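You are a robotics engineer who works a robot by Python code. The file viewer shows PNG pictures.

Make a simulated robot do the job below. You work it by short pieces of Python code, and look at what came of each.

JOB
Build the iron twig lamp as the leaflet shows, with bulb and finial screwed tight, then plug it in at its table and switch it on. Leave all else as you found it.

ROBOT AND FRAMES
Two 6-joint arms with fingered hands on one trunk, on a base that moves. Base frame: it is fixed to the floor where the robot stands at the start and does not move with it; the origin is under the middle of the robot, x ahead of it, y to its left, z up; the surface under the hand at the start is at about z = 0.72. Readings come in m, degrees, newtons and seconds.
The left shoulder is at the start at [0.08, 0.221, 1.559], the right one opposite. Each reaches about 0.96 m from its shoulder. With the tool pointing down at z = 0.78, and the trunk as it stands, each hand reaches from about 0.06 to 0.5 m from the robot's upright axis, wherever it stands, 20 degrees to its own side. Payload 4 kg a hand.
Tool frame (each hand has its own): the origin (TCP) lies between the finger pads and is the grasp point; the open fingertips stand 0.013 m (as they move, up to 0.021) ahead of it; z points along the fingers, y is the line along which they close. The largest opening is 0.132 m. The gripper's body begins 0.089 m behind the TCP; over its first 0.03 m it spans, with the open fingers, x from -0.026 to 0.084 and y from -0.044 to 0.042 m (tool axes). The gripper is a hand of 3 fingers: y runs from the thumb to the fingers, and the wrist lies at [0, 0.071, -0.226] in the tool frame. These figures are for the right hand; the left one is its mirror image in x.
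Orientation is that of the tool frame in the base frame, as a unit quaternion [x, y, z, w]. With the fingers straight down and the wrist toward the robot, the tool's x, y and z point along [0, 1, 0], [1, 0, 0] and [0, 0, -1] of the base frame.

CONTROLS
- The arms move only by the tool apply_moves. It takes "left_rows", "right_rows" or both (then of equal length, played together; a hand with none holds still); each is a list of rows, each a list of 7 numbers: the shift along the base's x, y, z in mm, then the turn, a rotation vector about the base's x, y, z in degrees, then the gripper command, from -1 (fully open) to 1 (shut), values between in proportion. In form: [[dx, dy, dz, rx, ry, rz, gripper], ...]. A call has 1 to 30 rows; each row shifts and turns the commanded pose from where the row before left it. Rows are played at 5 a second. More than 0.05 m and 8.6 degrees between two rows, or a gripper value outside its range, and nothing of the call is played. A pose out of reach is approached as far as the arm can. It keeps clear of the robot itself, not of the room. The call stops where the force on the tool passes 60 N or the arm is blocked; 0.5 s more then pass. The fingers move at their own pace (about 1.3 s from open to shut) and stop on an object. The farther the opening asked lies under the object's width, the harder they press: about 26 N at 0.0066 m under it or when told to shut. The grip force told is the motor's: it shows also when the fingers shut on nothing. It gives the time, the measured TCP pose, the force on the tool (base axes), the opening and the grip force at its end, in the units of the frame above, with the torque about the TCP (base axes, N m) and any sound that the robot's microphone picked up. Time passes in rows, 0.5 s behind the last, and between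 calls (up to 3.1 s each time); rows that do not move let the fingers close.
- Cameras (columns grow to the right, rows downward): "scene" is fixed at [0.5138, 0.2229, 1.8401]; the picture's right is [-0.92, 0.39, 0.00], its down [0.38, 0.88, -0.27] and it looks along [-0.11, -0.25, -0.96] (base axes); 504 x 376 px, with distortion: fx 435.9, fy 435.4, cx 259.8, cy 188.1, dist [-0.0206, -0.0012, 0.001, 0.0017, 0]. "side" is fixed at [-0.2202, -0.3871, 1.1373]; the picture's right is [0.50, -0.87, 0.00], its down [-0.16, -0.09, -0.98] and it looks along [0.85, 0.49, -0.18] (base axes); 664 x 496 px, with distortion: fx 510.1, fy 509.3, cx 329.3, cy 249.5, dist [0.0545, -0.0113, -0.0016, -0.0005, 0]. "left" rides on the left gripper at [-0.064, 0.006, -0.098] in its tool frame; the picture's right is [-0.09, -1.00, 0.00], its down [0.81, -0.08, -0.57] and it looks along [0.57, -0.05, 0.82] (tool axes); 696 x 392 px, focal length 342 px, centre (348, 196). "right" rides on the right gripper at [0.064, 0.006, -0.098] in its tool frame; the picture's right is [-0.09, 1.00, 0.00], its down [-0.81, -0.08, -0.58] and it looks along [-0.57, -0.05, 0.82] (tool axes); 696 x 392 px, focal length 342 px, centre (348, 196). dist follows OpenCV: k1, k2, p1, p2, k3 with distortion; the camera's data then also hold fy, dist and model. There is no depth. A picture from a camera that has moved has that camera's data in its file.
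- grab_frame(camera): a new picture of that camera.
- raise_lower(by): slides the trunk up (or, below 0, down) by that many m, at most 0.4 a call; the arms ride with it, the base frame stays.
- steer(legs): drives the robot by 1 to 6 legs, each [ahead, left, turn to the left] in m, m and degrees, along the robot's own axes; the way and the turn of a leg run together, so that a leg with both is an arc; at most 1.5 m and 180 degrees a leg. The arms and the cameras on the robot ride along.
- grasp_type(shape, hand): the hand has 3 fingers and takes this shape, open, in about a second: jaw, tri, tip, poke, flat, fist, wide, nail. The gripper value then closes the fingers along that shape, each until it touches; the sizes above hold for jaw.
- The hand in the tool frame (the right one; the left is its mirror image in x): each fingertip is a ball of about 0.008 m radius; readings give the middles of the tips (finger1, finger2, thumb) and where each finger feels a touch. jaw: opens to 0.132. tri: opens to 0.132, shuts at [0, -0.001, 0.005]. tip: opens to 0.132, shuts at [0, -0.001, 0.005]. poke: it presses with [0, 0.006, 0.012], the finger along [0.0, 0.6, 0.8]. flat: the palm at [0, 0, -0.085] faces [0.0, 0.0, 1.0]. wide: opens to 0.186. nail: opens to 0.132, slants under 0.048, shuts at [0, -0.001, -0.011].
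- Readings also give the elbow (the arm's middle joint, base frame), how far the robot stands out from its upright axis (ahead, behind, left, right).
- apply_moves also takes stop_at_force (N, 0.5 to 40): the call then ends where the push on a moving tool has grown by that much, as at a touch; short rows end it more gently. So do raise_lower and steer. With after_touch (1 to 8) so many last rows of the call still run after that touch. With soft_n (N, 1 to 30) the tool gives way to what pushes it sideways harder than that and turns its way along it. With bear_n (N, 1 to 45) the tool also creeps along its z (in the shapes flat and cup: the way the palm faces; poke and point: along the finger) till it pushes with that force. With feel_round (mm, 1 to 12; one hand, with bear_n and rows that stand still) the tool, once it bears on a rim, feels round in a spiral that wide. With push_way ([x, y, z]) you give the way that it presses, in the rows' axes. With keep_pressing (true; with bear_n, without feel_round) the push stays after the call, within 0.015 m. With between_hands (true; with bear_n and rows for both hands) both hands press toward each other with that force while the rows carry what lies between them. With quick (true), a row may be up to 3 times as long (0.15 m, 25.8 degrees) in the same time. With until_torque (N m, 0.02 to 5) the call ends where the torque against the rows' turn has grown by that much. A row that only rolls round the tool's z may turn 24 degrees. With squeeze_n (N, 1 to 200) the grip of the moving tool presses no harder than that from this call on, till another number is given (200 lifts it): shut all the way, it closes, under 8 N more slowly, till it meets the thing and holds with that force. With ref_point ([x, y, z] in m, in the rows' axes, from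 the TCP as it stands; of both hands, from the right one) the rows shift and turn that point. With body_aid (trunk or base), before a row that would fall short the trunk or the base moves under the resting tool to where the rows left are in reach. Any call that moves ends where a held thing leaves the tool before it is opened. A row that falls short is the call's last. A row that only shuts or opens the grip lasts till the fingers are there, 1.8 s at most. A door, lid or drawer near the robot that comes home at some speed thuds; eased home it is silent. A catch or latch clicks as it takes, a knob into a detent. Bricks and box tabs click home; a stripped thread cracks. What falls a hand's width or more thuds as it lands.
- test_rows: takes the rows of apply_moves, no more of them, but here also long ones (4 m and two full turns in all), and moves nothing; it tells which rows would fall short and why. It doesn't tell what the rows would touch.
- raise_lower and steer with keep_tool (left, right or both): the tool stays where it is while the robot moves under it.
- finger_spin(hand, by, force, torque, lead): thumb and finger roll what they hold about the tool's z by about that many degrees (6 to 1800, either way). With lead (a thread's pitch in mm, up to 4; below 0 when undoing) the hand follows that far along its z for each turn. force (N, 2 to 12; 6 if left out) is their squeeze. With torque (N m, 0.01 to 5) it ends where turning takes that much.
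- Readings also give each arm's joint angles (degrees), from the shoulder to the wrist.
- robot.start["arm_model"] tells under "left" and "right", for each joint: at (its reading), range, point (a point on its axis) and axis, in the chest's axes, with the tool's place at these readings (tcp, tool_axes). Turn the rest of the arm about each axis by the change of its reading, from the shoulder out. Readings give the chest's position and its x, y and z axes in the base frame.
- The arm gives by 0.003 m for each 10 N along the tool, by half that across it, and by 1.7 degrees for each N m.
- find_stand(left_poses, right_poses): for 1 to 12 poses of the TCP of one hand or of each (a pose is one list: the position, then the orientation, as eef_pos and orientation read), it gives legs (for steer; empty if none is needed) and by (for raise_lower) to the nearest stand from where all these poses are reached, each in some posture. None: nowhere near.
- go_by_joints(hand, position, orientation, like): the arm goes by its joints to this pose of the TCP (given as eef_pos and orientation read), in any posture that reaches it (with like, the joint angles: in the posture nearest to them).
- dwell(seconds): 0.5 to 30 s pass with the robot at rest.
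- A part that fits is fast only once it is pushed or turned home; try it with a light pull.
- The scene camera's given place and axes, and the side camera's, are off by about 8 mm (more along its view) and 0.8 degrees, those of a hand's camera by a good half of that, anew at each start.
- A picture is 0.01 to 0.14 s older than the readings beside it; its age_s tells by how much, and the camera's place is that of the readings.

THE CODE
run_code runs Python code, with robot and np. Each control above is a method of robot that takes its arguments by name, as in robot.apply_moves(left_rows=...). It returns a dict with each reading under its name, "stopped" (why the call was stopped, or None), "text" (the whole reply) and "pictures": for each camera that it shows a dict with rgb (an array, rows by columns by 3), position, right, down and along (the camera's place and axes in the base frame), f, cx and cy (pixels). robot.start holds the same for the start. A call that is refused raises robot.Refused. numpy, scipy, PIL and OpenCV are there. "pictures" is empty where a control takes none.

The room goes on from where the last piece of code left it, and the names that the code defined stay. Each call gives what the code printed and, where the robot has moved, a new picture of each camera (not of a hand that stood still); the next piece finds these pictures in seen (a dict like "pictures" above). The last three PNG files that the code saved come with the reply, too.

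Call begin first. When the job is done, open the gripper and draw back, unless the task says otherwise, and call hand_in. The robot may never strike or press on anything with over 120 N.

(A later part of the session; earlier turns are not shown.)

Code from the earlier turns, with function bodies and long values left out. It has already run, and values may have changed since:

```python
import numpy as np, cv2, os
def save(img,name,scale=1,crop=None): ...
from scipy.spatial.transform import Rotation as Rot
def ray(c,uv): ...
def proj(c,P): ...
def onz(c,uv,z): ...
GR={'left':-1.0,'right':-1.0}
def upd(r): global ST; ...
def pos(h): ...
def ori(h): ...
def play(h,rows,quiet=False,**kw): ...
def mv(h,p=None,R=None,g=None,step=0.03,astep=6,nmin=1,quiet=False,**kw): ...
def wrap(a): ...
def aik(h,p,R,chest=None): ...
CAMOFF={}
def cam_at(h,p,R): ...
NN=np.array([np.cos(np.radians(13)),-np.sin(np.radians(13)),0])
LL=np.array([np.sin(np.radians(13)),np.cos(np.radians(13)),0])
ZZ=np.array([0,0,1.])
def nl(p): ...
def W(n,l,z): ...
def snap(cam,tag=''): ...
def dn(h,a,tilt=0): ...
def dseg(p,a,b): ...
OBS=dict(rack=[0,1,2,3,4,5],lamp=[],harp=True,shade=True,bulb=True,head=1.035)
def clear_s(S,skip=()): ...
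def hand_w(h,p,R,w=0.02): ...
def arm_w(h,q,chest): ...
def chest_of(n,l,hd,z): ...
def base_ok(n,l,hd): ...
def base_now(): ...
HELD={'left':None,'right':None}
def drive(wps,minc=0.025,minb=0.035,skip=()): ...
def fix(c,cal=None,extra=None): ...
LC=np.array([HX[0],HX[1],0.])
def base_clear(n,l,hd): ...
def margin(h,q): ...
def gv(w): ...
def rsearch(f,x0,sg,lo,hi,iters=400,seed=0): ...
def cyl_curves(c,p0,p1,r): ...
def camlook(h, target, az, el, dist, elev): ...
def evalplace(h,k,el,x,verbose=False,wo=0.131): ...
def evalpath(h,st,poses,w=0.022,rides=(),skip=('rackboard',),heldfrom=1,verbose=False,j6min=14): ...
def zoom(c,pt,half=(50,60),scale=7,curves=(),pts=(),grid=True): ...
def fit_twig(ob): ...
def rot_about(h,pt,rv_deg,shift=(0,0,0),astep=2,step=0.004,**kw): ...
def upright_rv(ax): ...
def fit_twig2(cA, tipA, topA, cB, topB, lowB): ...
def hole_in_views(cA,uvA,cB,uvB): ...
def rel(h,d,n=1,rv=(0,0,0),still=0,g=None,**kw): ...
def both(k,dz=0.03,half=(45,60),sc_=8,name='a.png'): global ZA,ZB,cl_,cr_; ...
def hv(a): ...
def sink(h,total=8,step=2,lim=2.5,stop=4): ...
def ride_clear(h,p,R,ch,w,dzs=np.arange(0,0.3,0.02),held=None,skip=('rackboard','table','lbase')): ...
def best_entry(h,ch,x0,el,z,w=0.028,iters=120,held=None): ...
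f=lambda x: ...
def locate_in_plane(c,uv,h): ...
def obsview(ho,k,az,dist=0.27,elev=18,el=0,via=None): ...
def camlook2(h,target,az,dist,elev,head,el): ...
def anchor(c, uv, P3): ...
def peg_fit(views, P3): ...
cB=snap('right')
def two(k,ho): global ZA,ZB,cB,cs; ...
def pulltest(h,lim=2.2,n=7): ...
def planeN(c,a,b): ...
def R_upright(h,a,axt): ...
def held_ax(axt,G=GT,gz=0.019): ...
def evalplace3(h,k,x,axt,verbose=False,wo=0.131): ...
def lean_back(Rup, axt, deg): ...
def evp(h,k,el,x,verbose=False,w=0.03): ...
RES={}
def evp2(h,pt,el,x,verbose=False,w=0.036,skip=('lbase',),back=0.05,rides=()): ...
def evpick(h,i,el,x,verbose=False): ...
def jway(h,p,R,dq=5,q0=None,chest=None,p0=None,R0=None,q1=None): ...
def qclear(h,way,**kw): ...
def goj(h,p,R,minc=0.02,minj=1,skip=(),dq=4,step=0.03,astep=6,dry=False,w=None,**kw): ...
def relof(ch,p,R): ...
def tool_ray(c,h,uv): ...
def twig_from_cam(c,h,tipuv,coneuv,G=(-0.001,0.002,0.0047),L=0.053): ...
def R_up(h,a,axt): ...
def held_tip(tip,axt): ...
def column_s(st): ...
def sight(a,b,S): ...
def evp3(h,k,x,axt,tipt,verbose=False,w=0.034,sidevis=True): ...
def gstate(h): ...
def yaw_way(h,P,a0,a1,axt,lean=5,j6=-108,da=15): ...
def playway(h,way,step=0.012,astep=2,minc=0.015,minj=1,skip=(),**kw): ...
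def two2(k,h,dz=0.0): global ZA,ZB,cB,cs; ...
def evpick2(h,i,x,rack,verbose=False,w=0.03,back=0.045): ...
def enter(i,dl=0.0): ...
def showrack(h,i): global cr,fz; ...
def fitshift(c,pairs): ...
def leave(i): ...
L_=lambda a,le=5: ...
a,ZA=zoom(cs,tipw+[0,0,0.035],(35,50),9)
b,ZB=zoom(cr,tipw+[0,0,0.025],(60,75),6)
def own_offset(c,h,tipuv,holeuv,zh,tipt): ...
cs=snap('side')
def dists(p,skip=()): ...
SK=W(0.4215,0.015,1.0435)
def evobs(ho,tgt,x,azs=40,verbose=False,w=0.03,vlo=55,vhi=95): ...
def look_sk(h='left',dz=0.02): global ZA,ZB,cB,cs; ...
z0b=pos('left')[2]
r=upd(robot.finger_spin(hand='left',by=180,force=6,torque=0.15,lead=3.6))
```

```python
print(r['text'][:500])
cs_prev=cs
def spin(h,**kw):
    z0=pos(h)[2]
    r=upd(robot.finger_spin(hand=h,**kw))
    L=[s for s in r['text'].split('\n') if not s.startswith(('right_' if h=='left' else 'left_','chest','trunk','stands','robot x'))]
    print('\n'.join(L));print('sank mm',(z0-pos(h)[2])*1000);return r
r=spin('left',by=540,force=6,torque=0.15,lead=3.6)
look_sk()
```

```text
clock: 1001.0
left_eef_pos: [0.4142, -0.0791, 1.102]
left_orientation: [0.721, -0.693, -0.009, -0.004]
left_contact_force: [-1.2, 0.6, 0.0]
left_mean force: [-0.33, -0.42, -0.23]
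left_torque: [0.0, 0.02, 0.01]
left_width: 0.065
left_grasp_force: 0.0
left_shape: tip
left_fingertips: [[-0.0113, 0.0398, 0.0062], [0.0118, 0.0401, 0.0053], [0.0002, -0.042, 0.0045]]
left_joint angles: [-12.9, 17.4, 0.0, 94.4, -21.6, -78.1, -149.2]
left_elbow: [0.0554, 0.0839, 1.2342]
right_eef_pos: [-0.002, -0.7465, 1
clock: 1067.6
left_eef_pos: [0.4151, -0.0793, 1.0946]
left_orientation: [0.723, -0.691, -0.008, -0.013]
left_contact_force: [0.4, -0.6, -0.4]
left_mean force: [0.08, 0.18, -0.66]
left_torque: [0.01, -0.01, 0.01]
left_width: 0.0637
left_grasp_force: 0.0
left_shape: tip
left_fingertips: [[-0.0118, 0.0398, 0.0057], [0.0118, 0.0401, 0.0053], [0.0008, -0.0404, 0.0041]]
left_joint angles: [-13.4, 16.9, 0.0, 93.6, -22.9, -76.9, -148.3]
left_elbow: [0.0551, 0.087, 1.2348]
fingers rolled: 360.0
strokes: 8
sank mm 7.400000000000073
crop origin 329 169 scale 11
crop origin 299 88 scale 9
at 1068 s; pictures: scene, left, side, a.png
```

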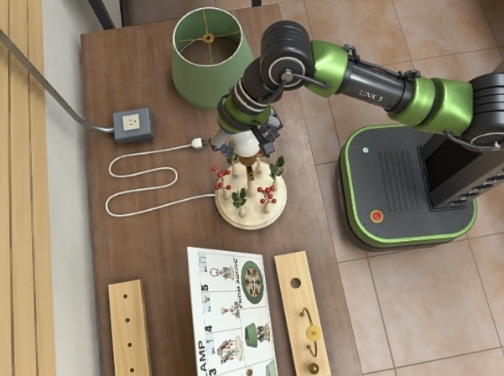

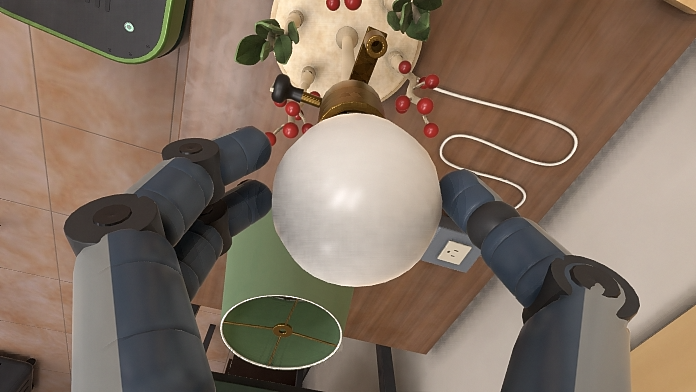

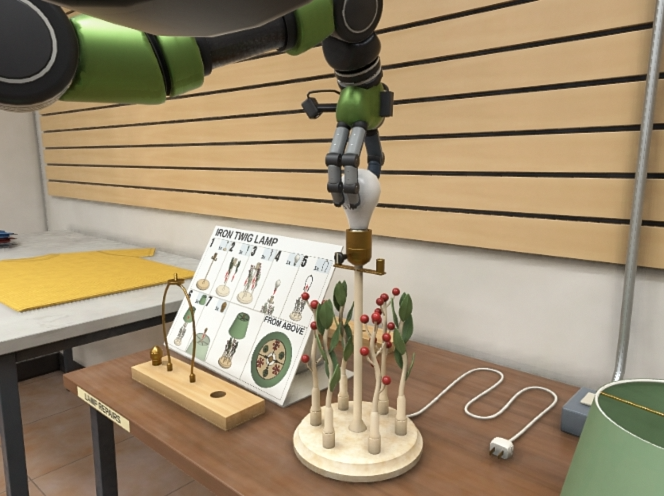

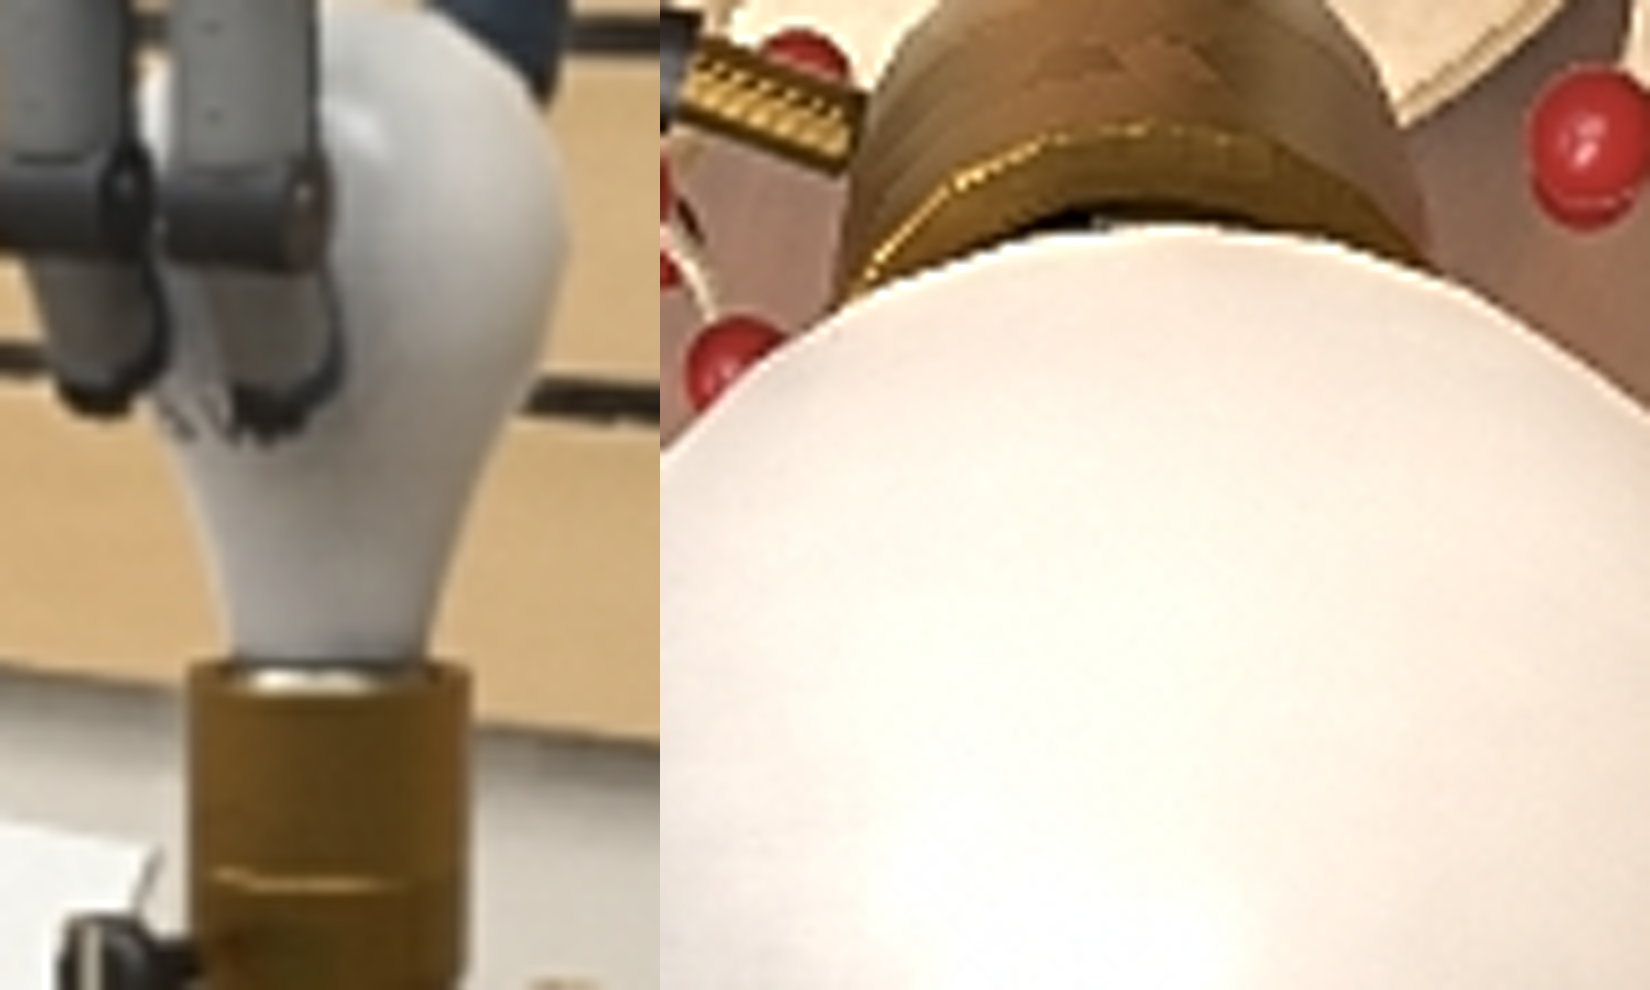

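```python
HELD['left']=None
def heading_dn(h):
    R=ori(h);f=R[:,0] if h=='left' else -R[:,0]
    return np.degrees(np.arctan2(f@LL,f@NN))
AXP=pos('left').copy();print(nl(AXP),heading_dn('left'))
def stroke(h,zt,a0,da,wopen,sq,tq,pitch,astep=3):
    rel(h,(0,0,0),1,g=gv(wopen),still=1,quiet=True)
    mv(h,np.array([AXP[0],AXP[1],zt]),dn(h,a0,0),astep=8,quiet=True)
    r=rel(h,(0,0,0),1,g=1,still=3,squeeze_n=sq,quiet=True)
    print('grip w',r[h+'_width'],r[h+'_grasp_force'],'F',r.get(h+'_mean force'),'T',r[h+'_torque'])
    n=int(np.ceil(da/astep));h0=heading_dn(h)
    r=play(h,[[0,0,-pitch*da/360/n,0,0,-da/n,1]]*n,until_torque=tq,quiet=True)
    print(' turned %.1f'%wrap(h0-heading_dn(h)),'T',r[h+'_torque'],'F',r[h+'_contact_force'],r['stopped'],r.get('heard'))
    return r
r=stroke('left',1.104,-25,55,0.075,8,0.12,3.6)
look_sk()
```

```text
[0.4223 0.0161 1.0946] -74.40059099632727
grip w 0.0539 8.0 F [0.73, 0.25, 0.04] T [0.0, 0.0, -0.03]
 turned 5.9 T [0.01, -0.03, 0.02] F [0.2, 1.4, -0.3] stopped in row 3 (left hand): the torque grew by the amount asked; the commanded pose is now the measured one None
crop origin 329 169 scale 11
crop origin 298 77 scale 9
at 1074 s; pictures: scene, left, side, a.png
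```

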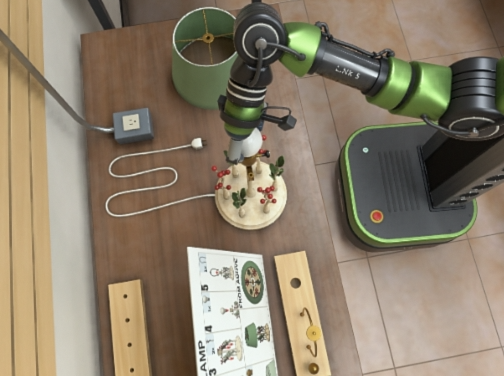

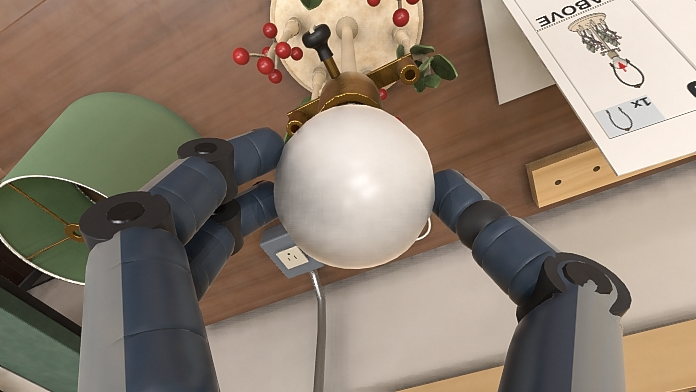

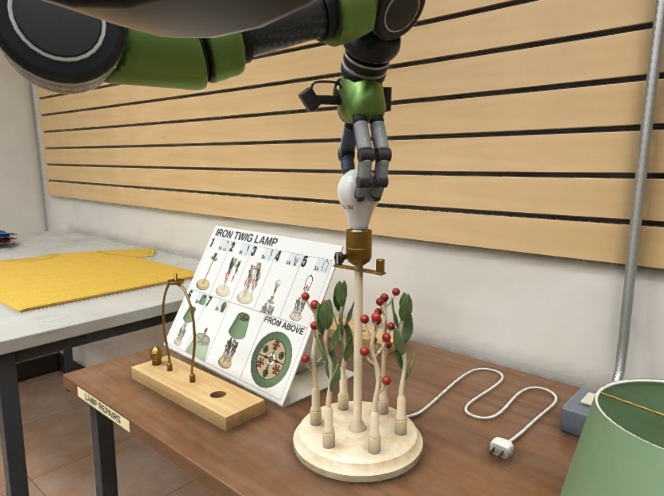

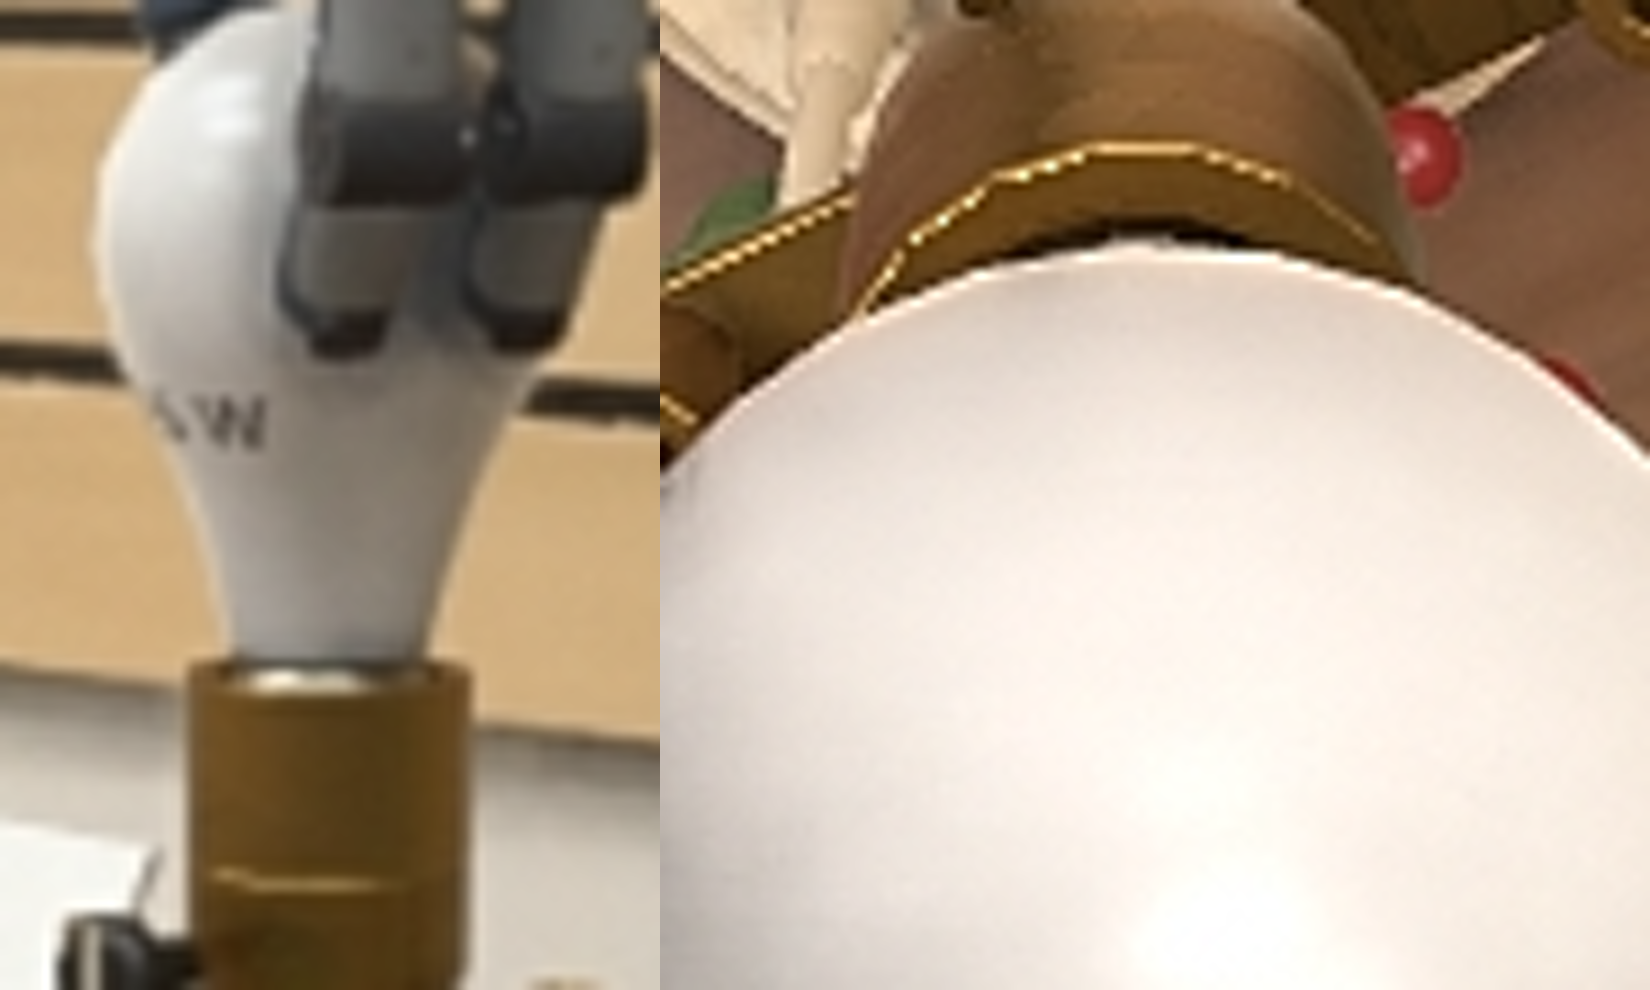

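```python
def probe(h,n,da,tmax,pitch=0,axis=(0,0,-1)):
    h0=ori(h);ax=np.array(axis,float)
    for i in range(n):
        r=play(h,[[*(ax*pitch*da/360),*(ax*da),1]]+[[0,0,0,0,0,0,1]]*2,quiet=True)
        ang=Rot.from_matrix(ori(h)@h0.T).as_rotvec(degrees=True)@ax;tq=-np.array(r[h+'_torque'])@ax
        print('ang %.1f tq %.2f'%(ang,tq),r[h+'_contact_force'],r[h+'_width'],r.get('heard'),r['stopped'])
        if tq>tmax or r['stopped']: break
    return r
r=probe('left',10,2,0.2,3.6)
look_sk()
```

```text
ang 1.7 tq 0.16 [0.3, -0.3, 0.1] 0.0535 None None
ang 3.4 tq 0.20 [0.7, 1.9, -0.9] 0.0534 None None
ang 5.7 tq 0.22 [1.4, 0.7, 0.2] 0.0534 None None
crop origin 329 169 scale 11
crop origin 297 78 scale 9
at 1076 s; pictures: scene, left, side, a.png
```

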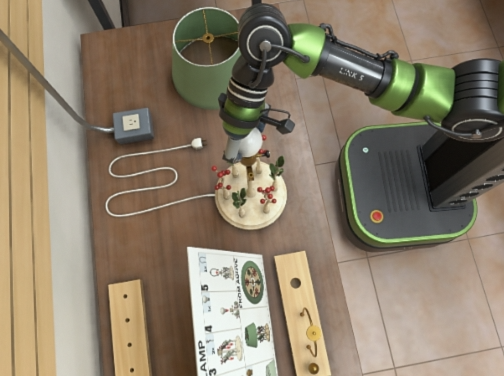

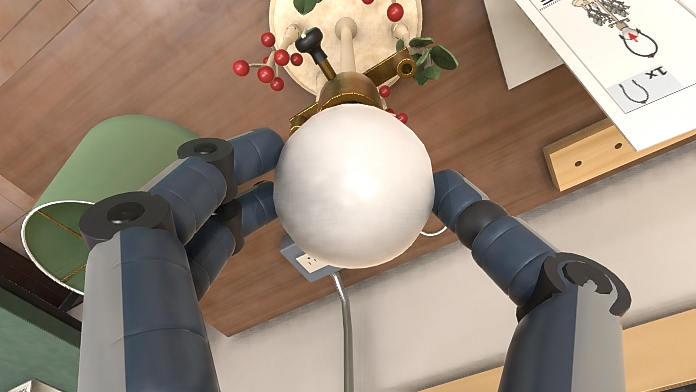

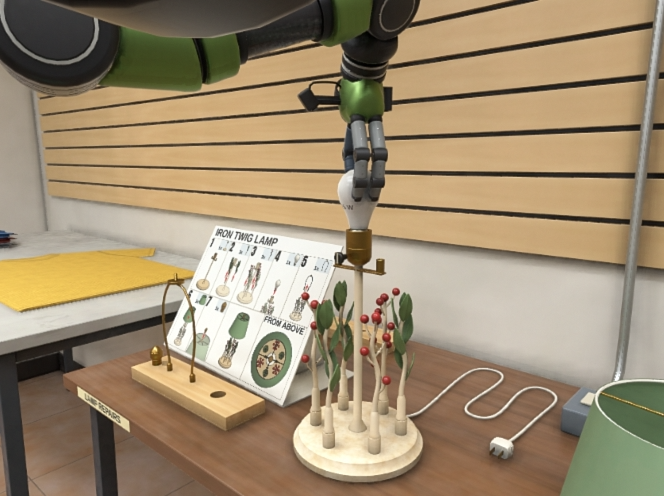

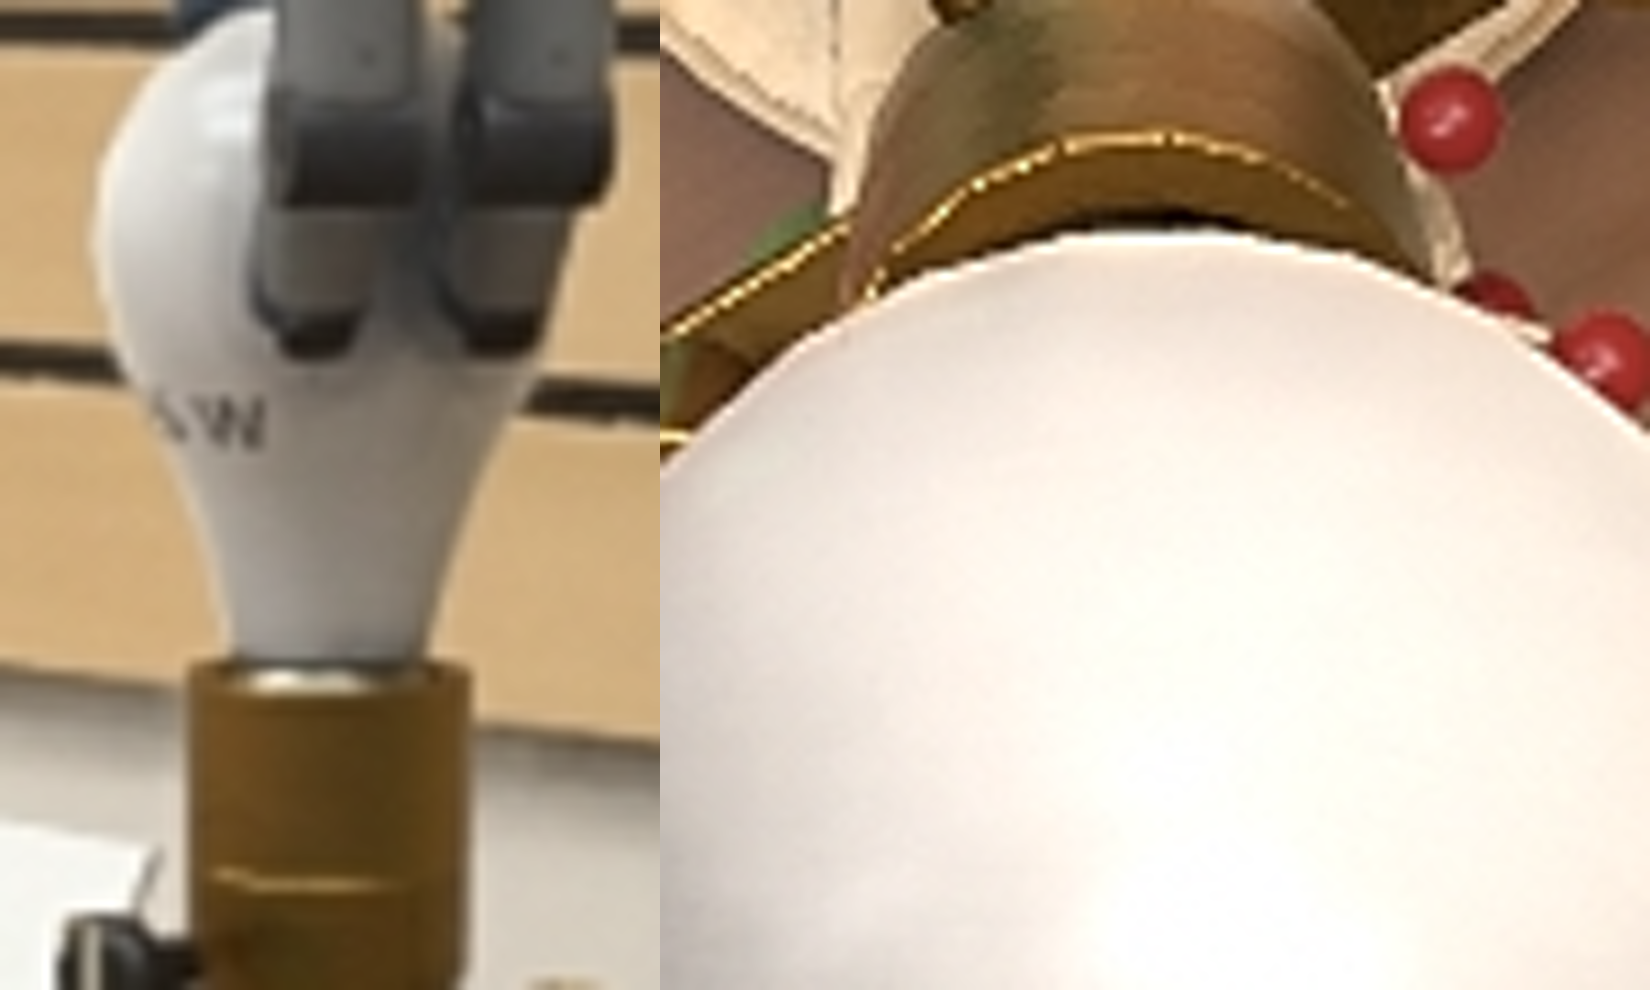

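```python
csA=snap('side');scA=snap('scene')
rel('left',(0,0,0),1,g=gv(0.07),still=1,quiet=True)
mv('left',np.array([AXP[0],AXP[1],1.104]),dn('left',-25,0),astep=8,quiet=True)
r=rel('left',(0,0,0),1,g=1,still=3,squeeze_n=15)
r=probe('left',8,1.5,0.36,0)
csB=snap('side');scB=snap('scene')
ims=[zoom(c_,SK+[0,0,0.03],(22,25),16)[0] for c_ in (csA,csB)]
save(np.hstack(ims),'a.png')
ims=[zoom(c_,LC+[0,0,0.76],(75,45),5)[0] for c_ in (csA,csB)]
save(np.hstack(ims),'b.png')
```

```text
left pos [ 0.415  -0.0791  1.1053] F [0.2, -0.6, 0.3] T [0.03, 0.04, 0.05] w 0.0525 gf 14.7 q [-15.8, 24.5, 0.0, 84.1, -40.5, -101.1, -104.9] stopped: None
ang 1.1 tq 0.27 [-0.4, -0.1, 0.8] 0.0525 None None
ang 2.1 tq 0.46 [1.2, -0.9, -0.1] 0.0525 None None
crop origin 337 182 scale 16
crop origin 337 182 scale 16
crop origin 282 373 scale 5
crop origin 282 373 scale 5
at 1082 s; pictures: scene, left, side, a.png, b.png
```

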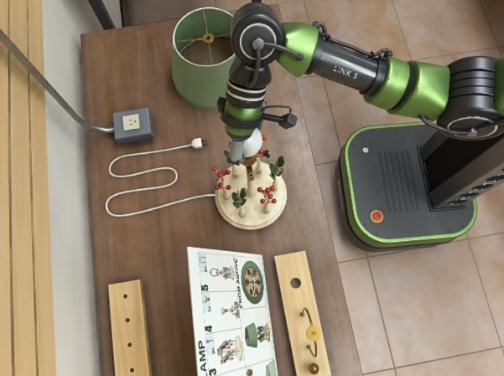

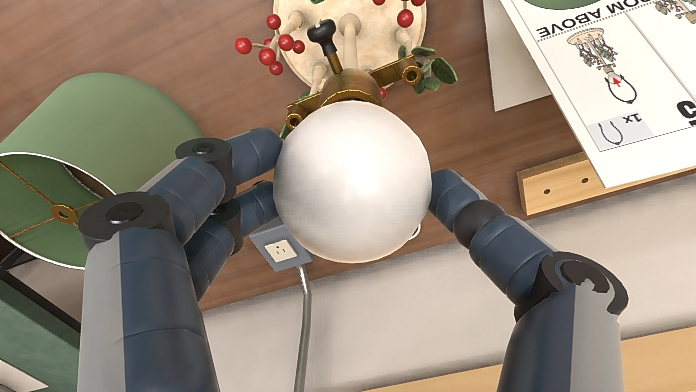

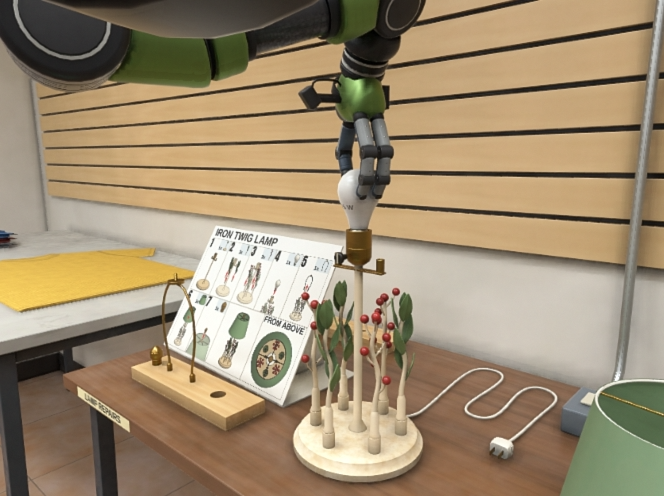

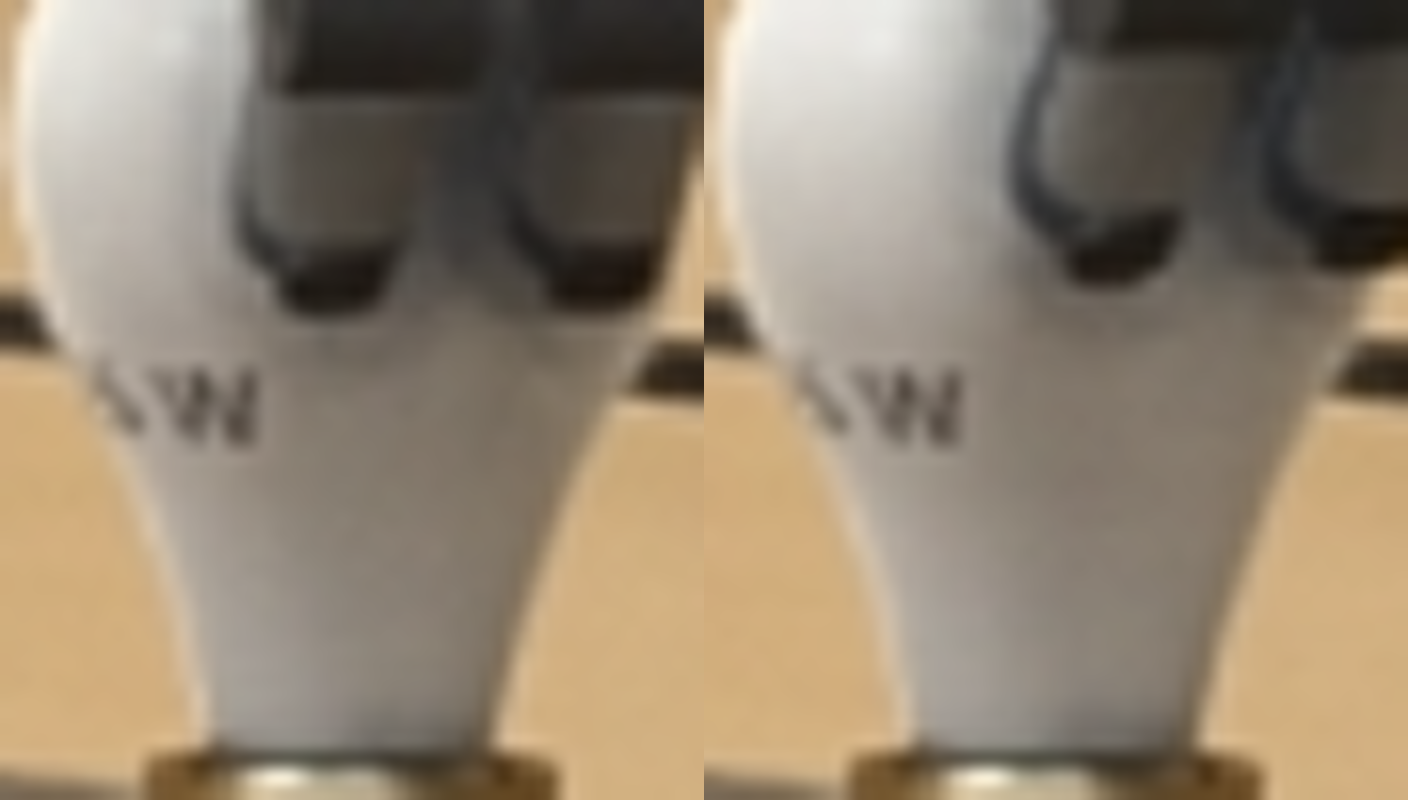

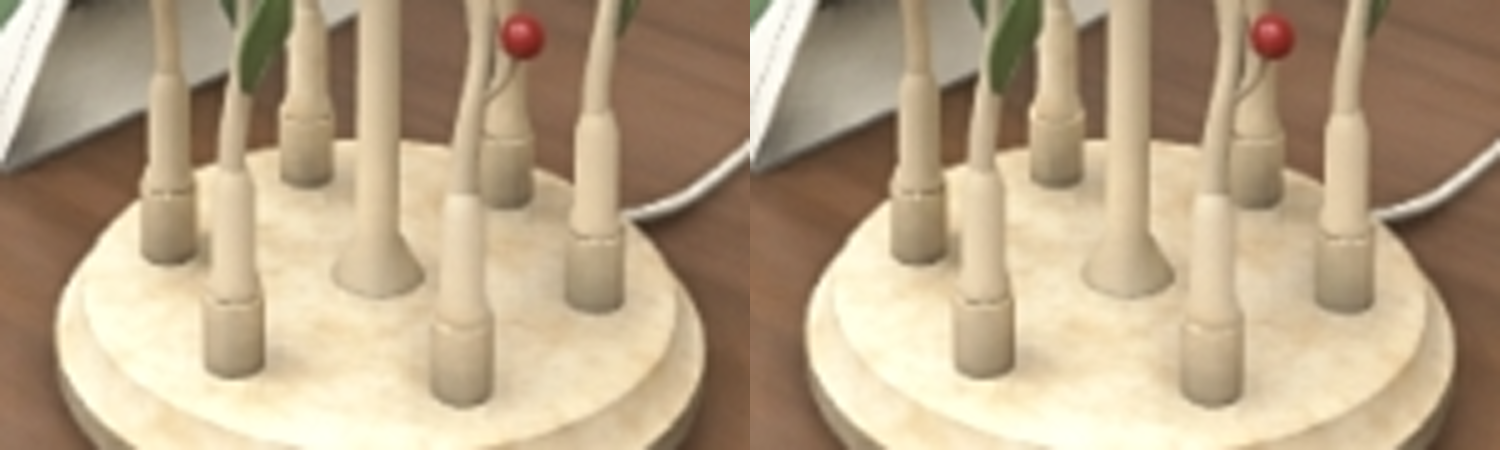

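```python
rel('left',(0,0,0),1,rv=(0,0,1.5),quiet=True)
rel('left',(0,0,0),1,g=gv(0.085),still=2,quiet=True)
OBS['head']=1.043
rel('left',(0,0,55),5,stop_at_force=4)
_dd2=dists
def dists(p,skip=()):
    D=_dd2(p,skip)
    if 'lbulb' not in skip: D['lbulb']=np.minimum(np.linalg.norm(p-(SK+[0,0,0.057]),axis=1)-0.031,dseg(p,SK,SK+[0,0,0.04])-0.021)
    return D
HT=W(0.3516,0.383,0.925)
playway('left',[(W(0.38,0.14,1.17),dn('left',-40,10)),(W(0.30,0.30,1.10),dn('left',-30,30))],step=0.025,astep=4)
for az,el_,tilt in ((0,20,50),(0,15,55),(-40,20,50),(-30,15,55)):
    R_=dn('left',az,tilt);p_=HT-0.21*(np.cos(np.radians(el_))*hv(az)-np.sin(np.radians(el_))*ZZ)-R_@CAMOFF['left'][0]
    print(az,np.round(nl(p_),3),[np.round(q) for q in aik('left',p_,R_) if q[5]<0],np.round(proj(cam_at('left',p_,R_),HT)))
```

```text
left pos [ 0.4153 -0.0789  1.1595] F [0.0, -1.4, 0.3] T [0.02, -0.03, -0.01] w 0.0847 gf 0.1 q [-15.8, 26.8, 0.0, 90.1, -41.6, -106.4, -111.8] stopped: None
-> [0.38 0.14 1.17] q [   1.   11.    0.  114.  -26.  -93. -131.] jm 10 jump 3 | body 0.112 ('lbulb', 0) | fing 0.025 ('lbulb', 0) 
  -> [0.3 0.3 1.1] q [  35.   -9.    0.  120.    0.  -63. -139.] jm 18 jump 3 | body 0.174 ('lbulb', 0) | fing 0.088 ('lbulb', 0)
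  clear 0.029 jm 10
left pos [0.3605 0.2243 1.101 ] F [0.0, -0.1, 0.4] T [0.01, -0.01, 0.03] w 0.0847 gf 0.1 q [34.9, -9.0, 0.0, 120.3, 0.9, -63.0, -138.7] stopped: None
0 [0.27  0.389 0.983] [array([  46.,  -15.,    0.,   97.,  -15.,  -22., -101.])] [337. 103.]
0 [0.266 0.389 0.976] [array([  48.,  -16.,    0.,   94.,   -8.,  -14., -105.])] [337. 103.]
-40 [0.293 0.44  0.983] [array([ 63.,   8.,   0.,  73.,  59., -51., 165.])] [337. 103.]
-30 [0.28  0.431 0.976] [array([ 64.,   2.,   0.,  77.,  64., -43., 167.])] [337. 103.]
at 1090 s; pictures: scene, left, side
```

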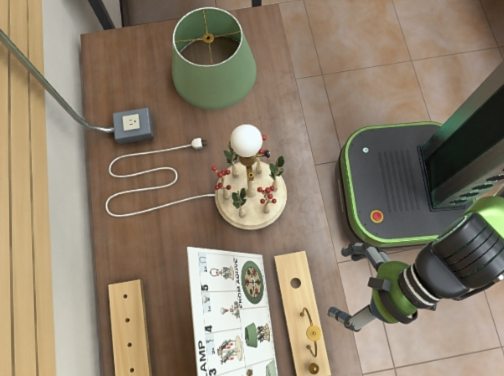

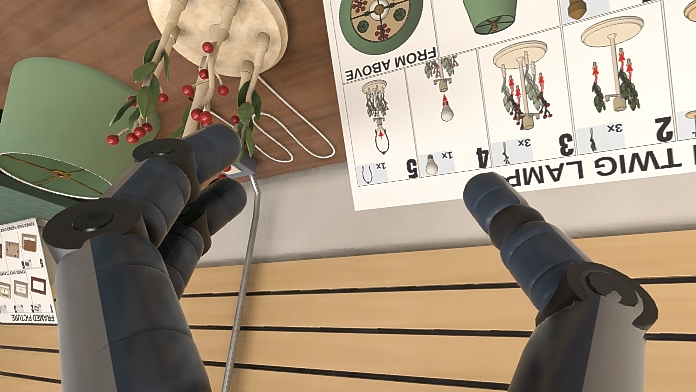

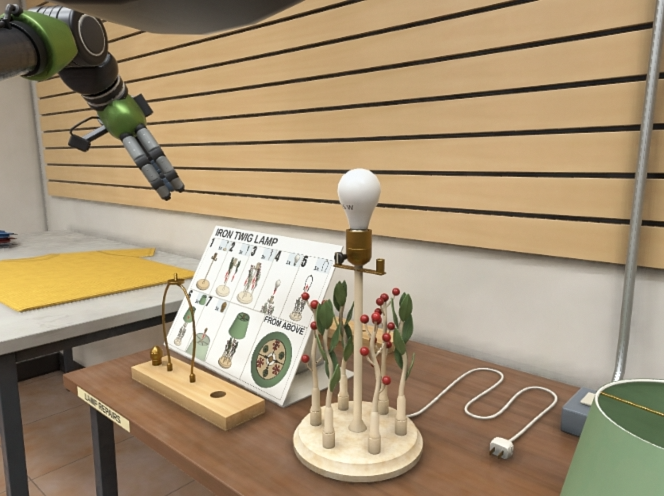

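```python
def camdn(h,tgt,az,dist,el_,tilt,head=None):
    R_=dn(h,az if head is None else head,tilt);return tgt-dist*(np.cos(np.radians(el_))*hv(az)-np.sin(np.radians(el_))*ZZ)-R_@CAMOFF[h][0],R_
GR['left']=-1
drive([(*base_now(),-0.10)])
playway('left',[camdn('left',HT,0,0.175,12,38)],step=0.02,astep=4,minc=0.02)
ch1=snap('left')
playway('left',[camdn('left',W(0.351,0.425,0.755),0,0.2,28,30)],step=0.02,astep=4,minc=0.02)
ch2=snap('left')
a,ZH1=zoom(ch1,HT-[0,0,0.012],(120,75),6);save(a,'a.png')
b,ZH2=zoom(ch2,W(0.351,0.41,0.76),(170,75),4);save(b,'b.png')
```

```text
drive [-0.2051 -0.0701 -4.9    -0.1   ] base 0.224 [('0.059', 'harp', 34), ('0.287', 'green', 73), ('0.453', 'rear', 3)]
base [-0.205 -0.07  -4.9  ] chest z 1.4852
-> [0.291 0.389 0.924] q [  39.  -10.    0.  105.  -22.  -46. -102.] jm 16 jump 5 | body 0.108 ('harp', 0) | fing 0.026 ('harp', 34)
  clear 0.030 jm 16
left pos [0.3693 0.3149 0.9216] F [-0.8, 0.5, 0.2] T [0.04, -0.02, 0.02] w 0.1318 gf 0.1 q [39.9, -11.1, 0.0, 105.5, -21.2, -45.1, -102.2] stopped: None
-> [0.279 0.431 0.796] q [ 44.  -2.   0.  78. -29. -33. -99.] jm 17 jump 3 | body 0.083 ('harp', 0) | fing 0.039 ('harp', 0)
  clear 0.043 jm 17
left pos [0.3688 0.3556 0.7974] F [0.5, 0.4, -0.2] T [0.01, -0.01, 0.04] w 0.1318 gf 0.1 q [43.8, -2.5, 0.0, 78.9, -28.3, -32.9, -99.9] stopped: None
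crop origin 214 132 scale 6
crop origin 145 108 scale 4
at 1097 s; pictures: scene, right, left, side, a.png, b.png
```

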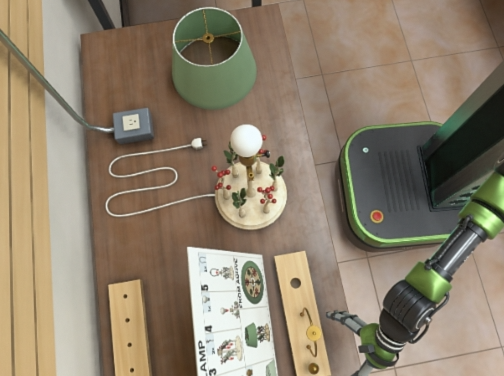

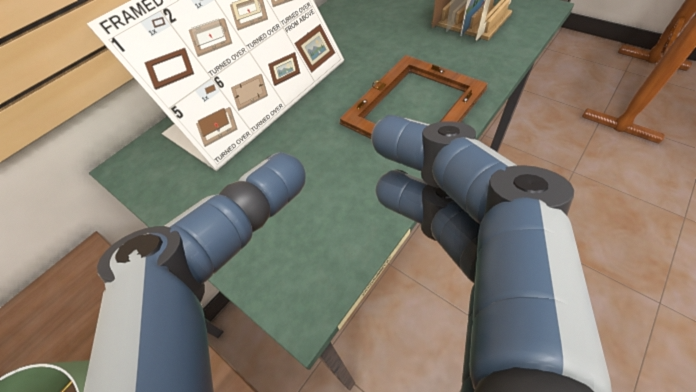

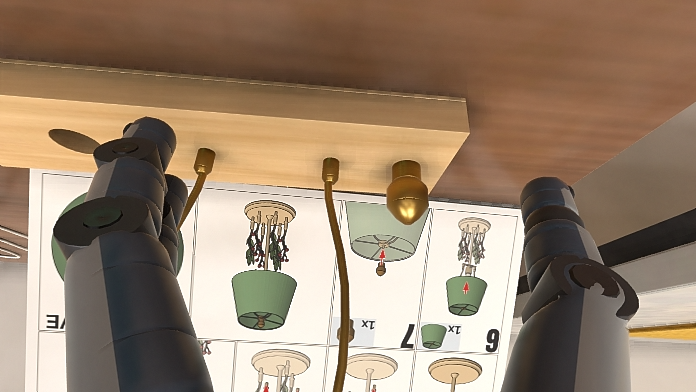

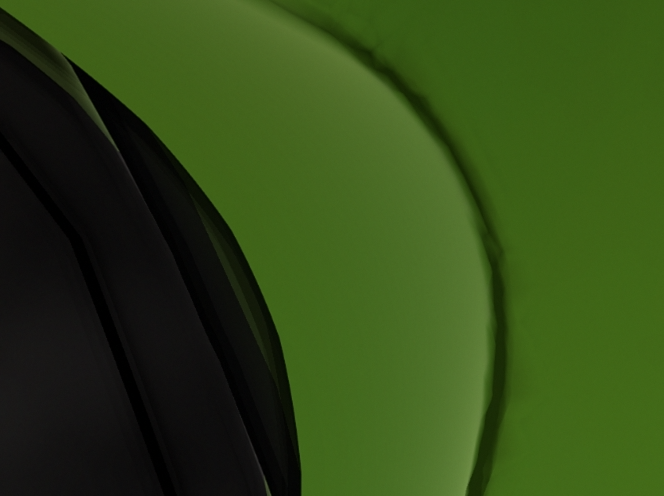

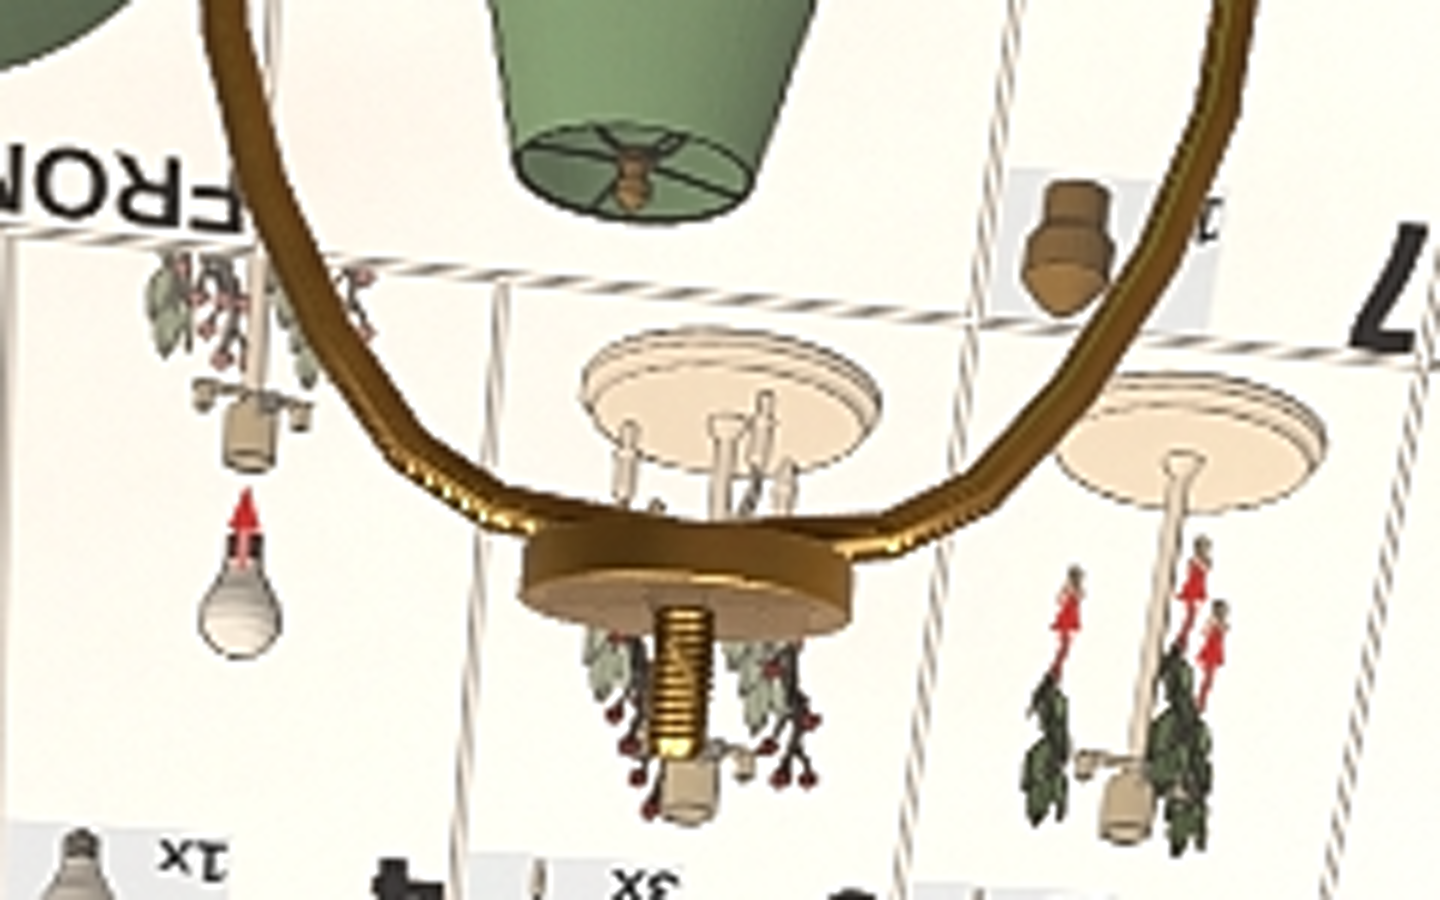

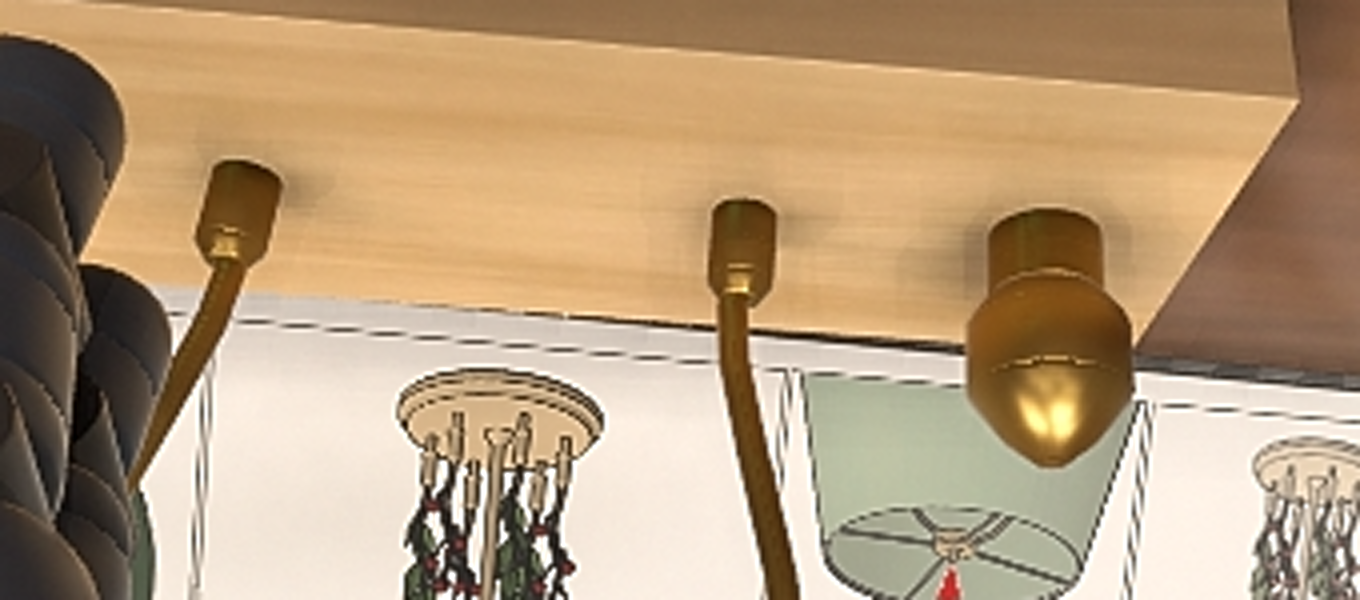

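```python
def onn(c,uv,n):
    o,v=ray(fix(c),uv);return o+v*((n-o@NN)/(v@NN))
for nm,uv,n_ in (('disc top',ZH1(685,605),0.3515),('rim top front',ZH1(690,573),0.3375),('rim bottom front',ZH1(695,522),0.3375),('stud tip',ZH1(675,750),0.3515),('rim L',ZH1(523,588),0.3515),('rim R',ZH1(852,612),0.3515)):
    print(nm,np.round(nl(onn(ch1,uv,n_)),4))
for nm,uv in (('foot R',ZH2(247,180)),('foot L',ZH2(744,213)),('finial foot',ZH2(1046,235))):
    print(nm,np.round(nl(onz(fix(ch2),uv,0.7445)),4))
for nm,uv in (('finial tip',ZH2(1050,462)),('wide L',ZH2(967,375)),('wide R',ZH2(1135,385)),('wide low L',ZH2(968,335))):
    print(nm,np.round(nl(onn(ch2,uv,0.3515)),4))
def ev_harp_place(x,verbose=False):
    st=x[:4];a=x[4]
    if not base_ok(*st[:3]): return -1+base_clear(*st[:3])
    ch=chest_of(*st);R_=dn('left',a,0);mg=99;S=None
    for p_ in (SK+[0,0,0.15],SK+[0,0,0.18],SK+[0,0,0.185]-0.07*NN):
        qq=[q for q in aik('left',p_,R_,ch) if q[5]<0]
        if not qq: return -0.9
        mg=min(mg,margin('left',qq[0]),qq[0][3]-12)
        if verbose: print(np.round(qq[0]))
        if S is None: S=np.vstack([hand_w('left',p_,R_,0.03),arm_w('left',qq[0],ch)])
    out=[mg*0.003]
    OBS['other']=S
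    try:
        for az,head in ((x[5],x[6]),(x[7],x[8])):
            po,Ro=camlook2('right',SK-[0,0,0.03],az,0.21,15,head,0)
            qq=[q for q in aik('right',po,Ro,ch) if q[5]<0]
            if not qq: return -0.8
            c=clear_s(np.vstack([hand_w('right',po,Ro,0.03),arm_w('right',qq[0],ch)]))
            out+=[c[0],margin('right',qq[0])*0.003,(qq[0][3]-12)*0.003,0.06-0.003*max(0,abs(az-head)-18)]
            if verbose: print('obs',np.round(nl(po),3),np.round(qq[0]),c)
    finally: OBS['other']=None
    return min(min(out),0.05)+0.1*np.mean(np.minimum(out,0.06))-0.0003*abs(a+90)+0.0002*(x[7]-x[5])
for seed,x0 in enumerate([[-0.08,0.1,-20,1.55,-80,5,15,60,48],[-0.0,0.1,-35,1.55,-80,5,15,60,48]]):
    fx,x=rsearch(ev_harp_place,x0,[.03,.04,8,.03,4,5,5,5,5],[-0.4,-0.3,-90,1.3,-95,-15,-30,55,30],[0.15,0.5,60,1.585,-72,15,40,75,90],iters=300,seed=seed)
    print(round(fx,4),np.round(x,3));ev_harp_place(x,True);RES['hp',seed]=x
```

```text
disc top [0.3515 0.3803 0.9269]
rim top front [0.3375 0.3804 0.9269]
rim bottom front [0.3375 0.3805 0.9226]
stud tip [0.3515 0.3803 0.9399]
rim L [0.3515 0.3657 0.9265]
rim R [0.3515 0.3953 0.9265]
foot R [0.3513 0.3417 0.7445]
foot L [0.3497 0.4179 0.7445]
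finial foot [0.3493 0.4653 0.7445]
finial tip [0.3515 0.4653 0.7816]
wide L [0.3515 0.453  0.7685]
wide R [0.3515 0.4787 0.7682]
wide low L [0.3515 0.4532 0.7618]
0.0537 [ -0.133   0.019  -8.328   1.585 -89.68   15.     16.303  69.314  44.272]
[ -21.   16.    0.  112.  -18.  -92. -157.]
[ -21.   19.    0.  114.  -19.  -97. -159.]
[ -26.   12.    0.  126.  -22. -102. -157.]
obs [ 0.318 -0.004  1.004] [-28. -13.   0.  72. 125. -46. -45.] (0.038229627473672555, 'ltw3', 16)
obs [ 0.416 -0.102  1.004] [  6.  19.   0.  32.  85. -97. -38.] (0.03817705368684534, 'head', 32)
0.0556 [ -0.163   0.046  -5.832   1.585 -89.583   9.528   3.49   61.69   40.107]
[ -24.   23.    0.  102.  -19.  -89. -155.]
[ -24.   25.    0.  104.  -19.  -93. -157.]
[ -29.   18.    0.  116.  -22.  -99. -155.]
obs [ 0.319 -0.007  1.004] [-30. -13.   0.  72. 145. -36. -60.] (0.04079128736624698, 'ltw3', 32)
obs [ 0.396 -0.096  1.004] [ 11.  17.   0.  37.  86. -95. -37.] (0.040211168826877954, 'head', 32)
at 1097 s; pictures: none, as the robot has not moved
```

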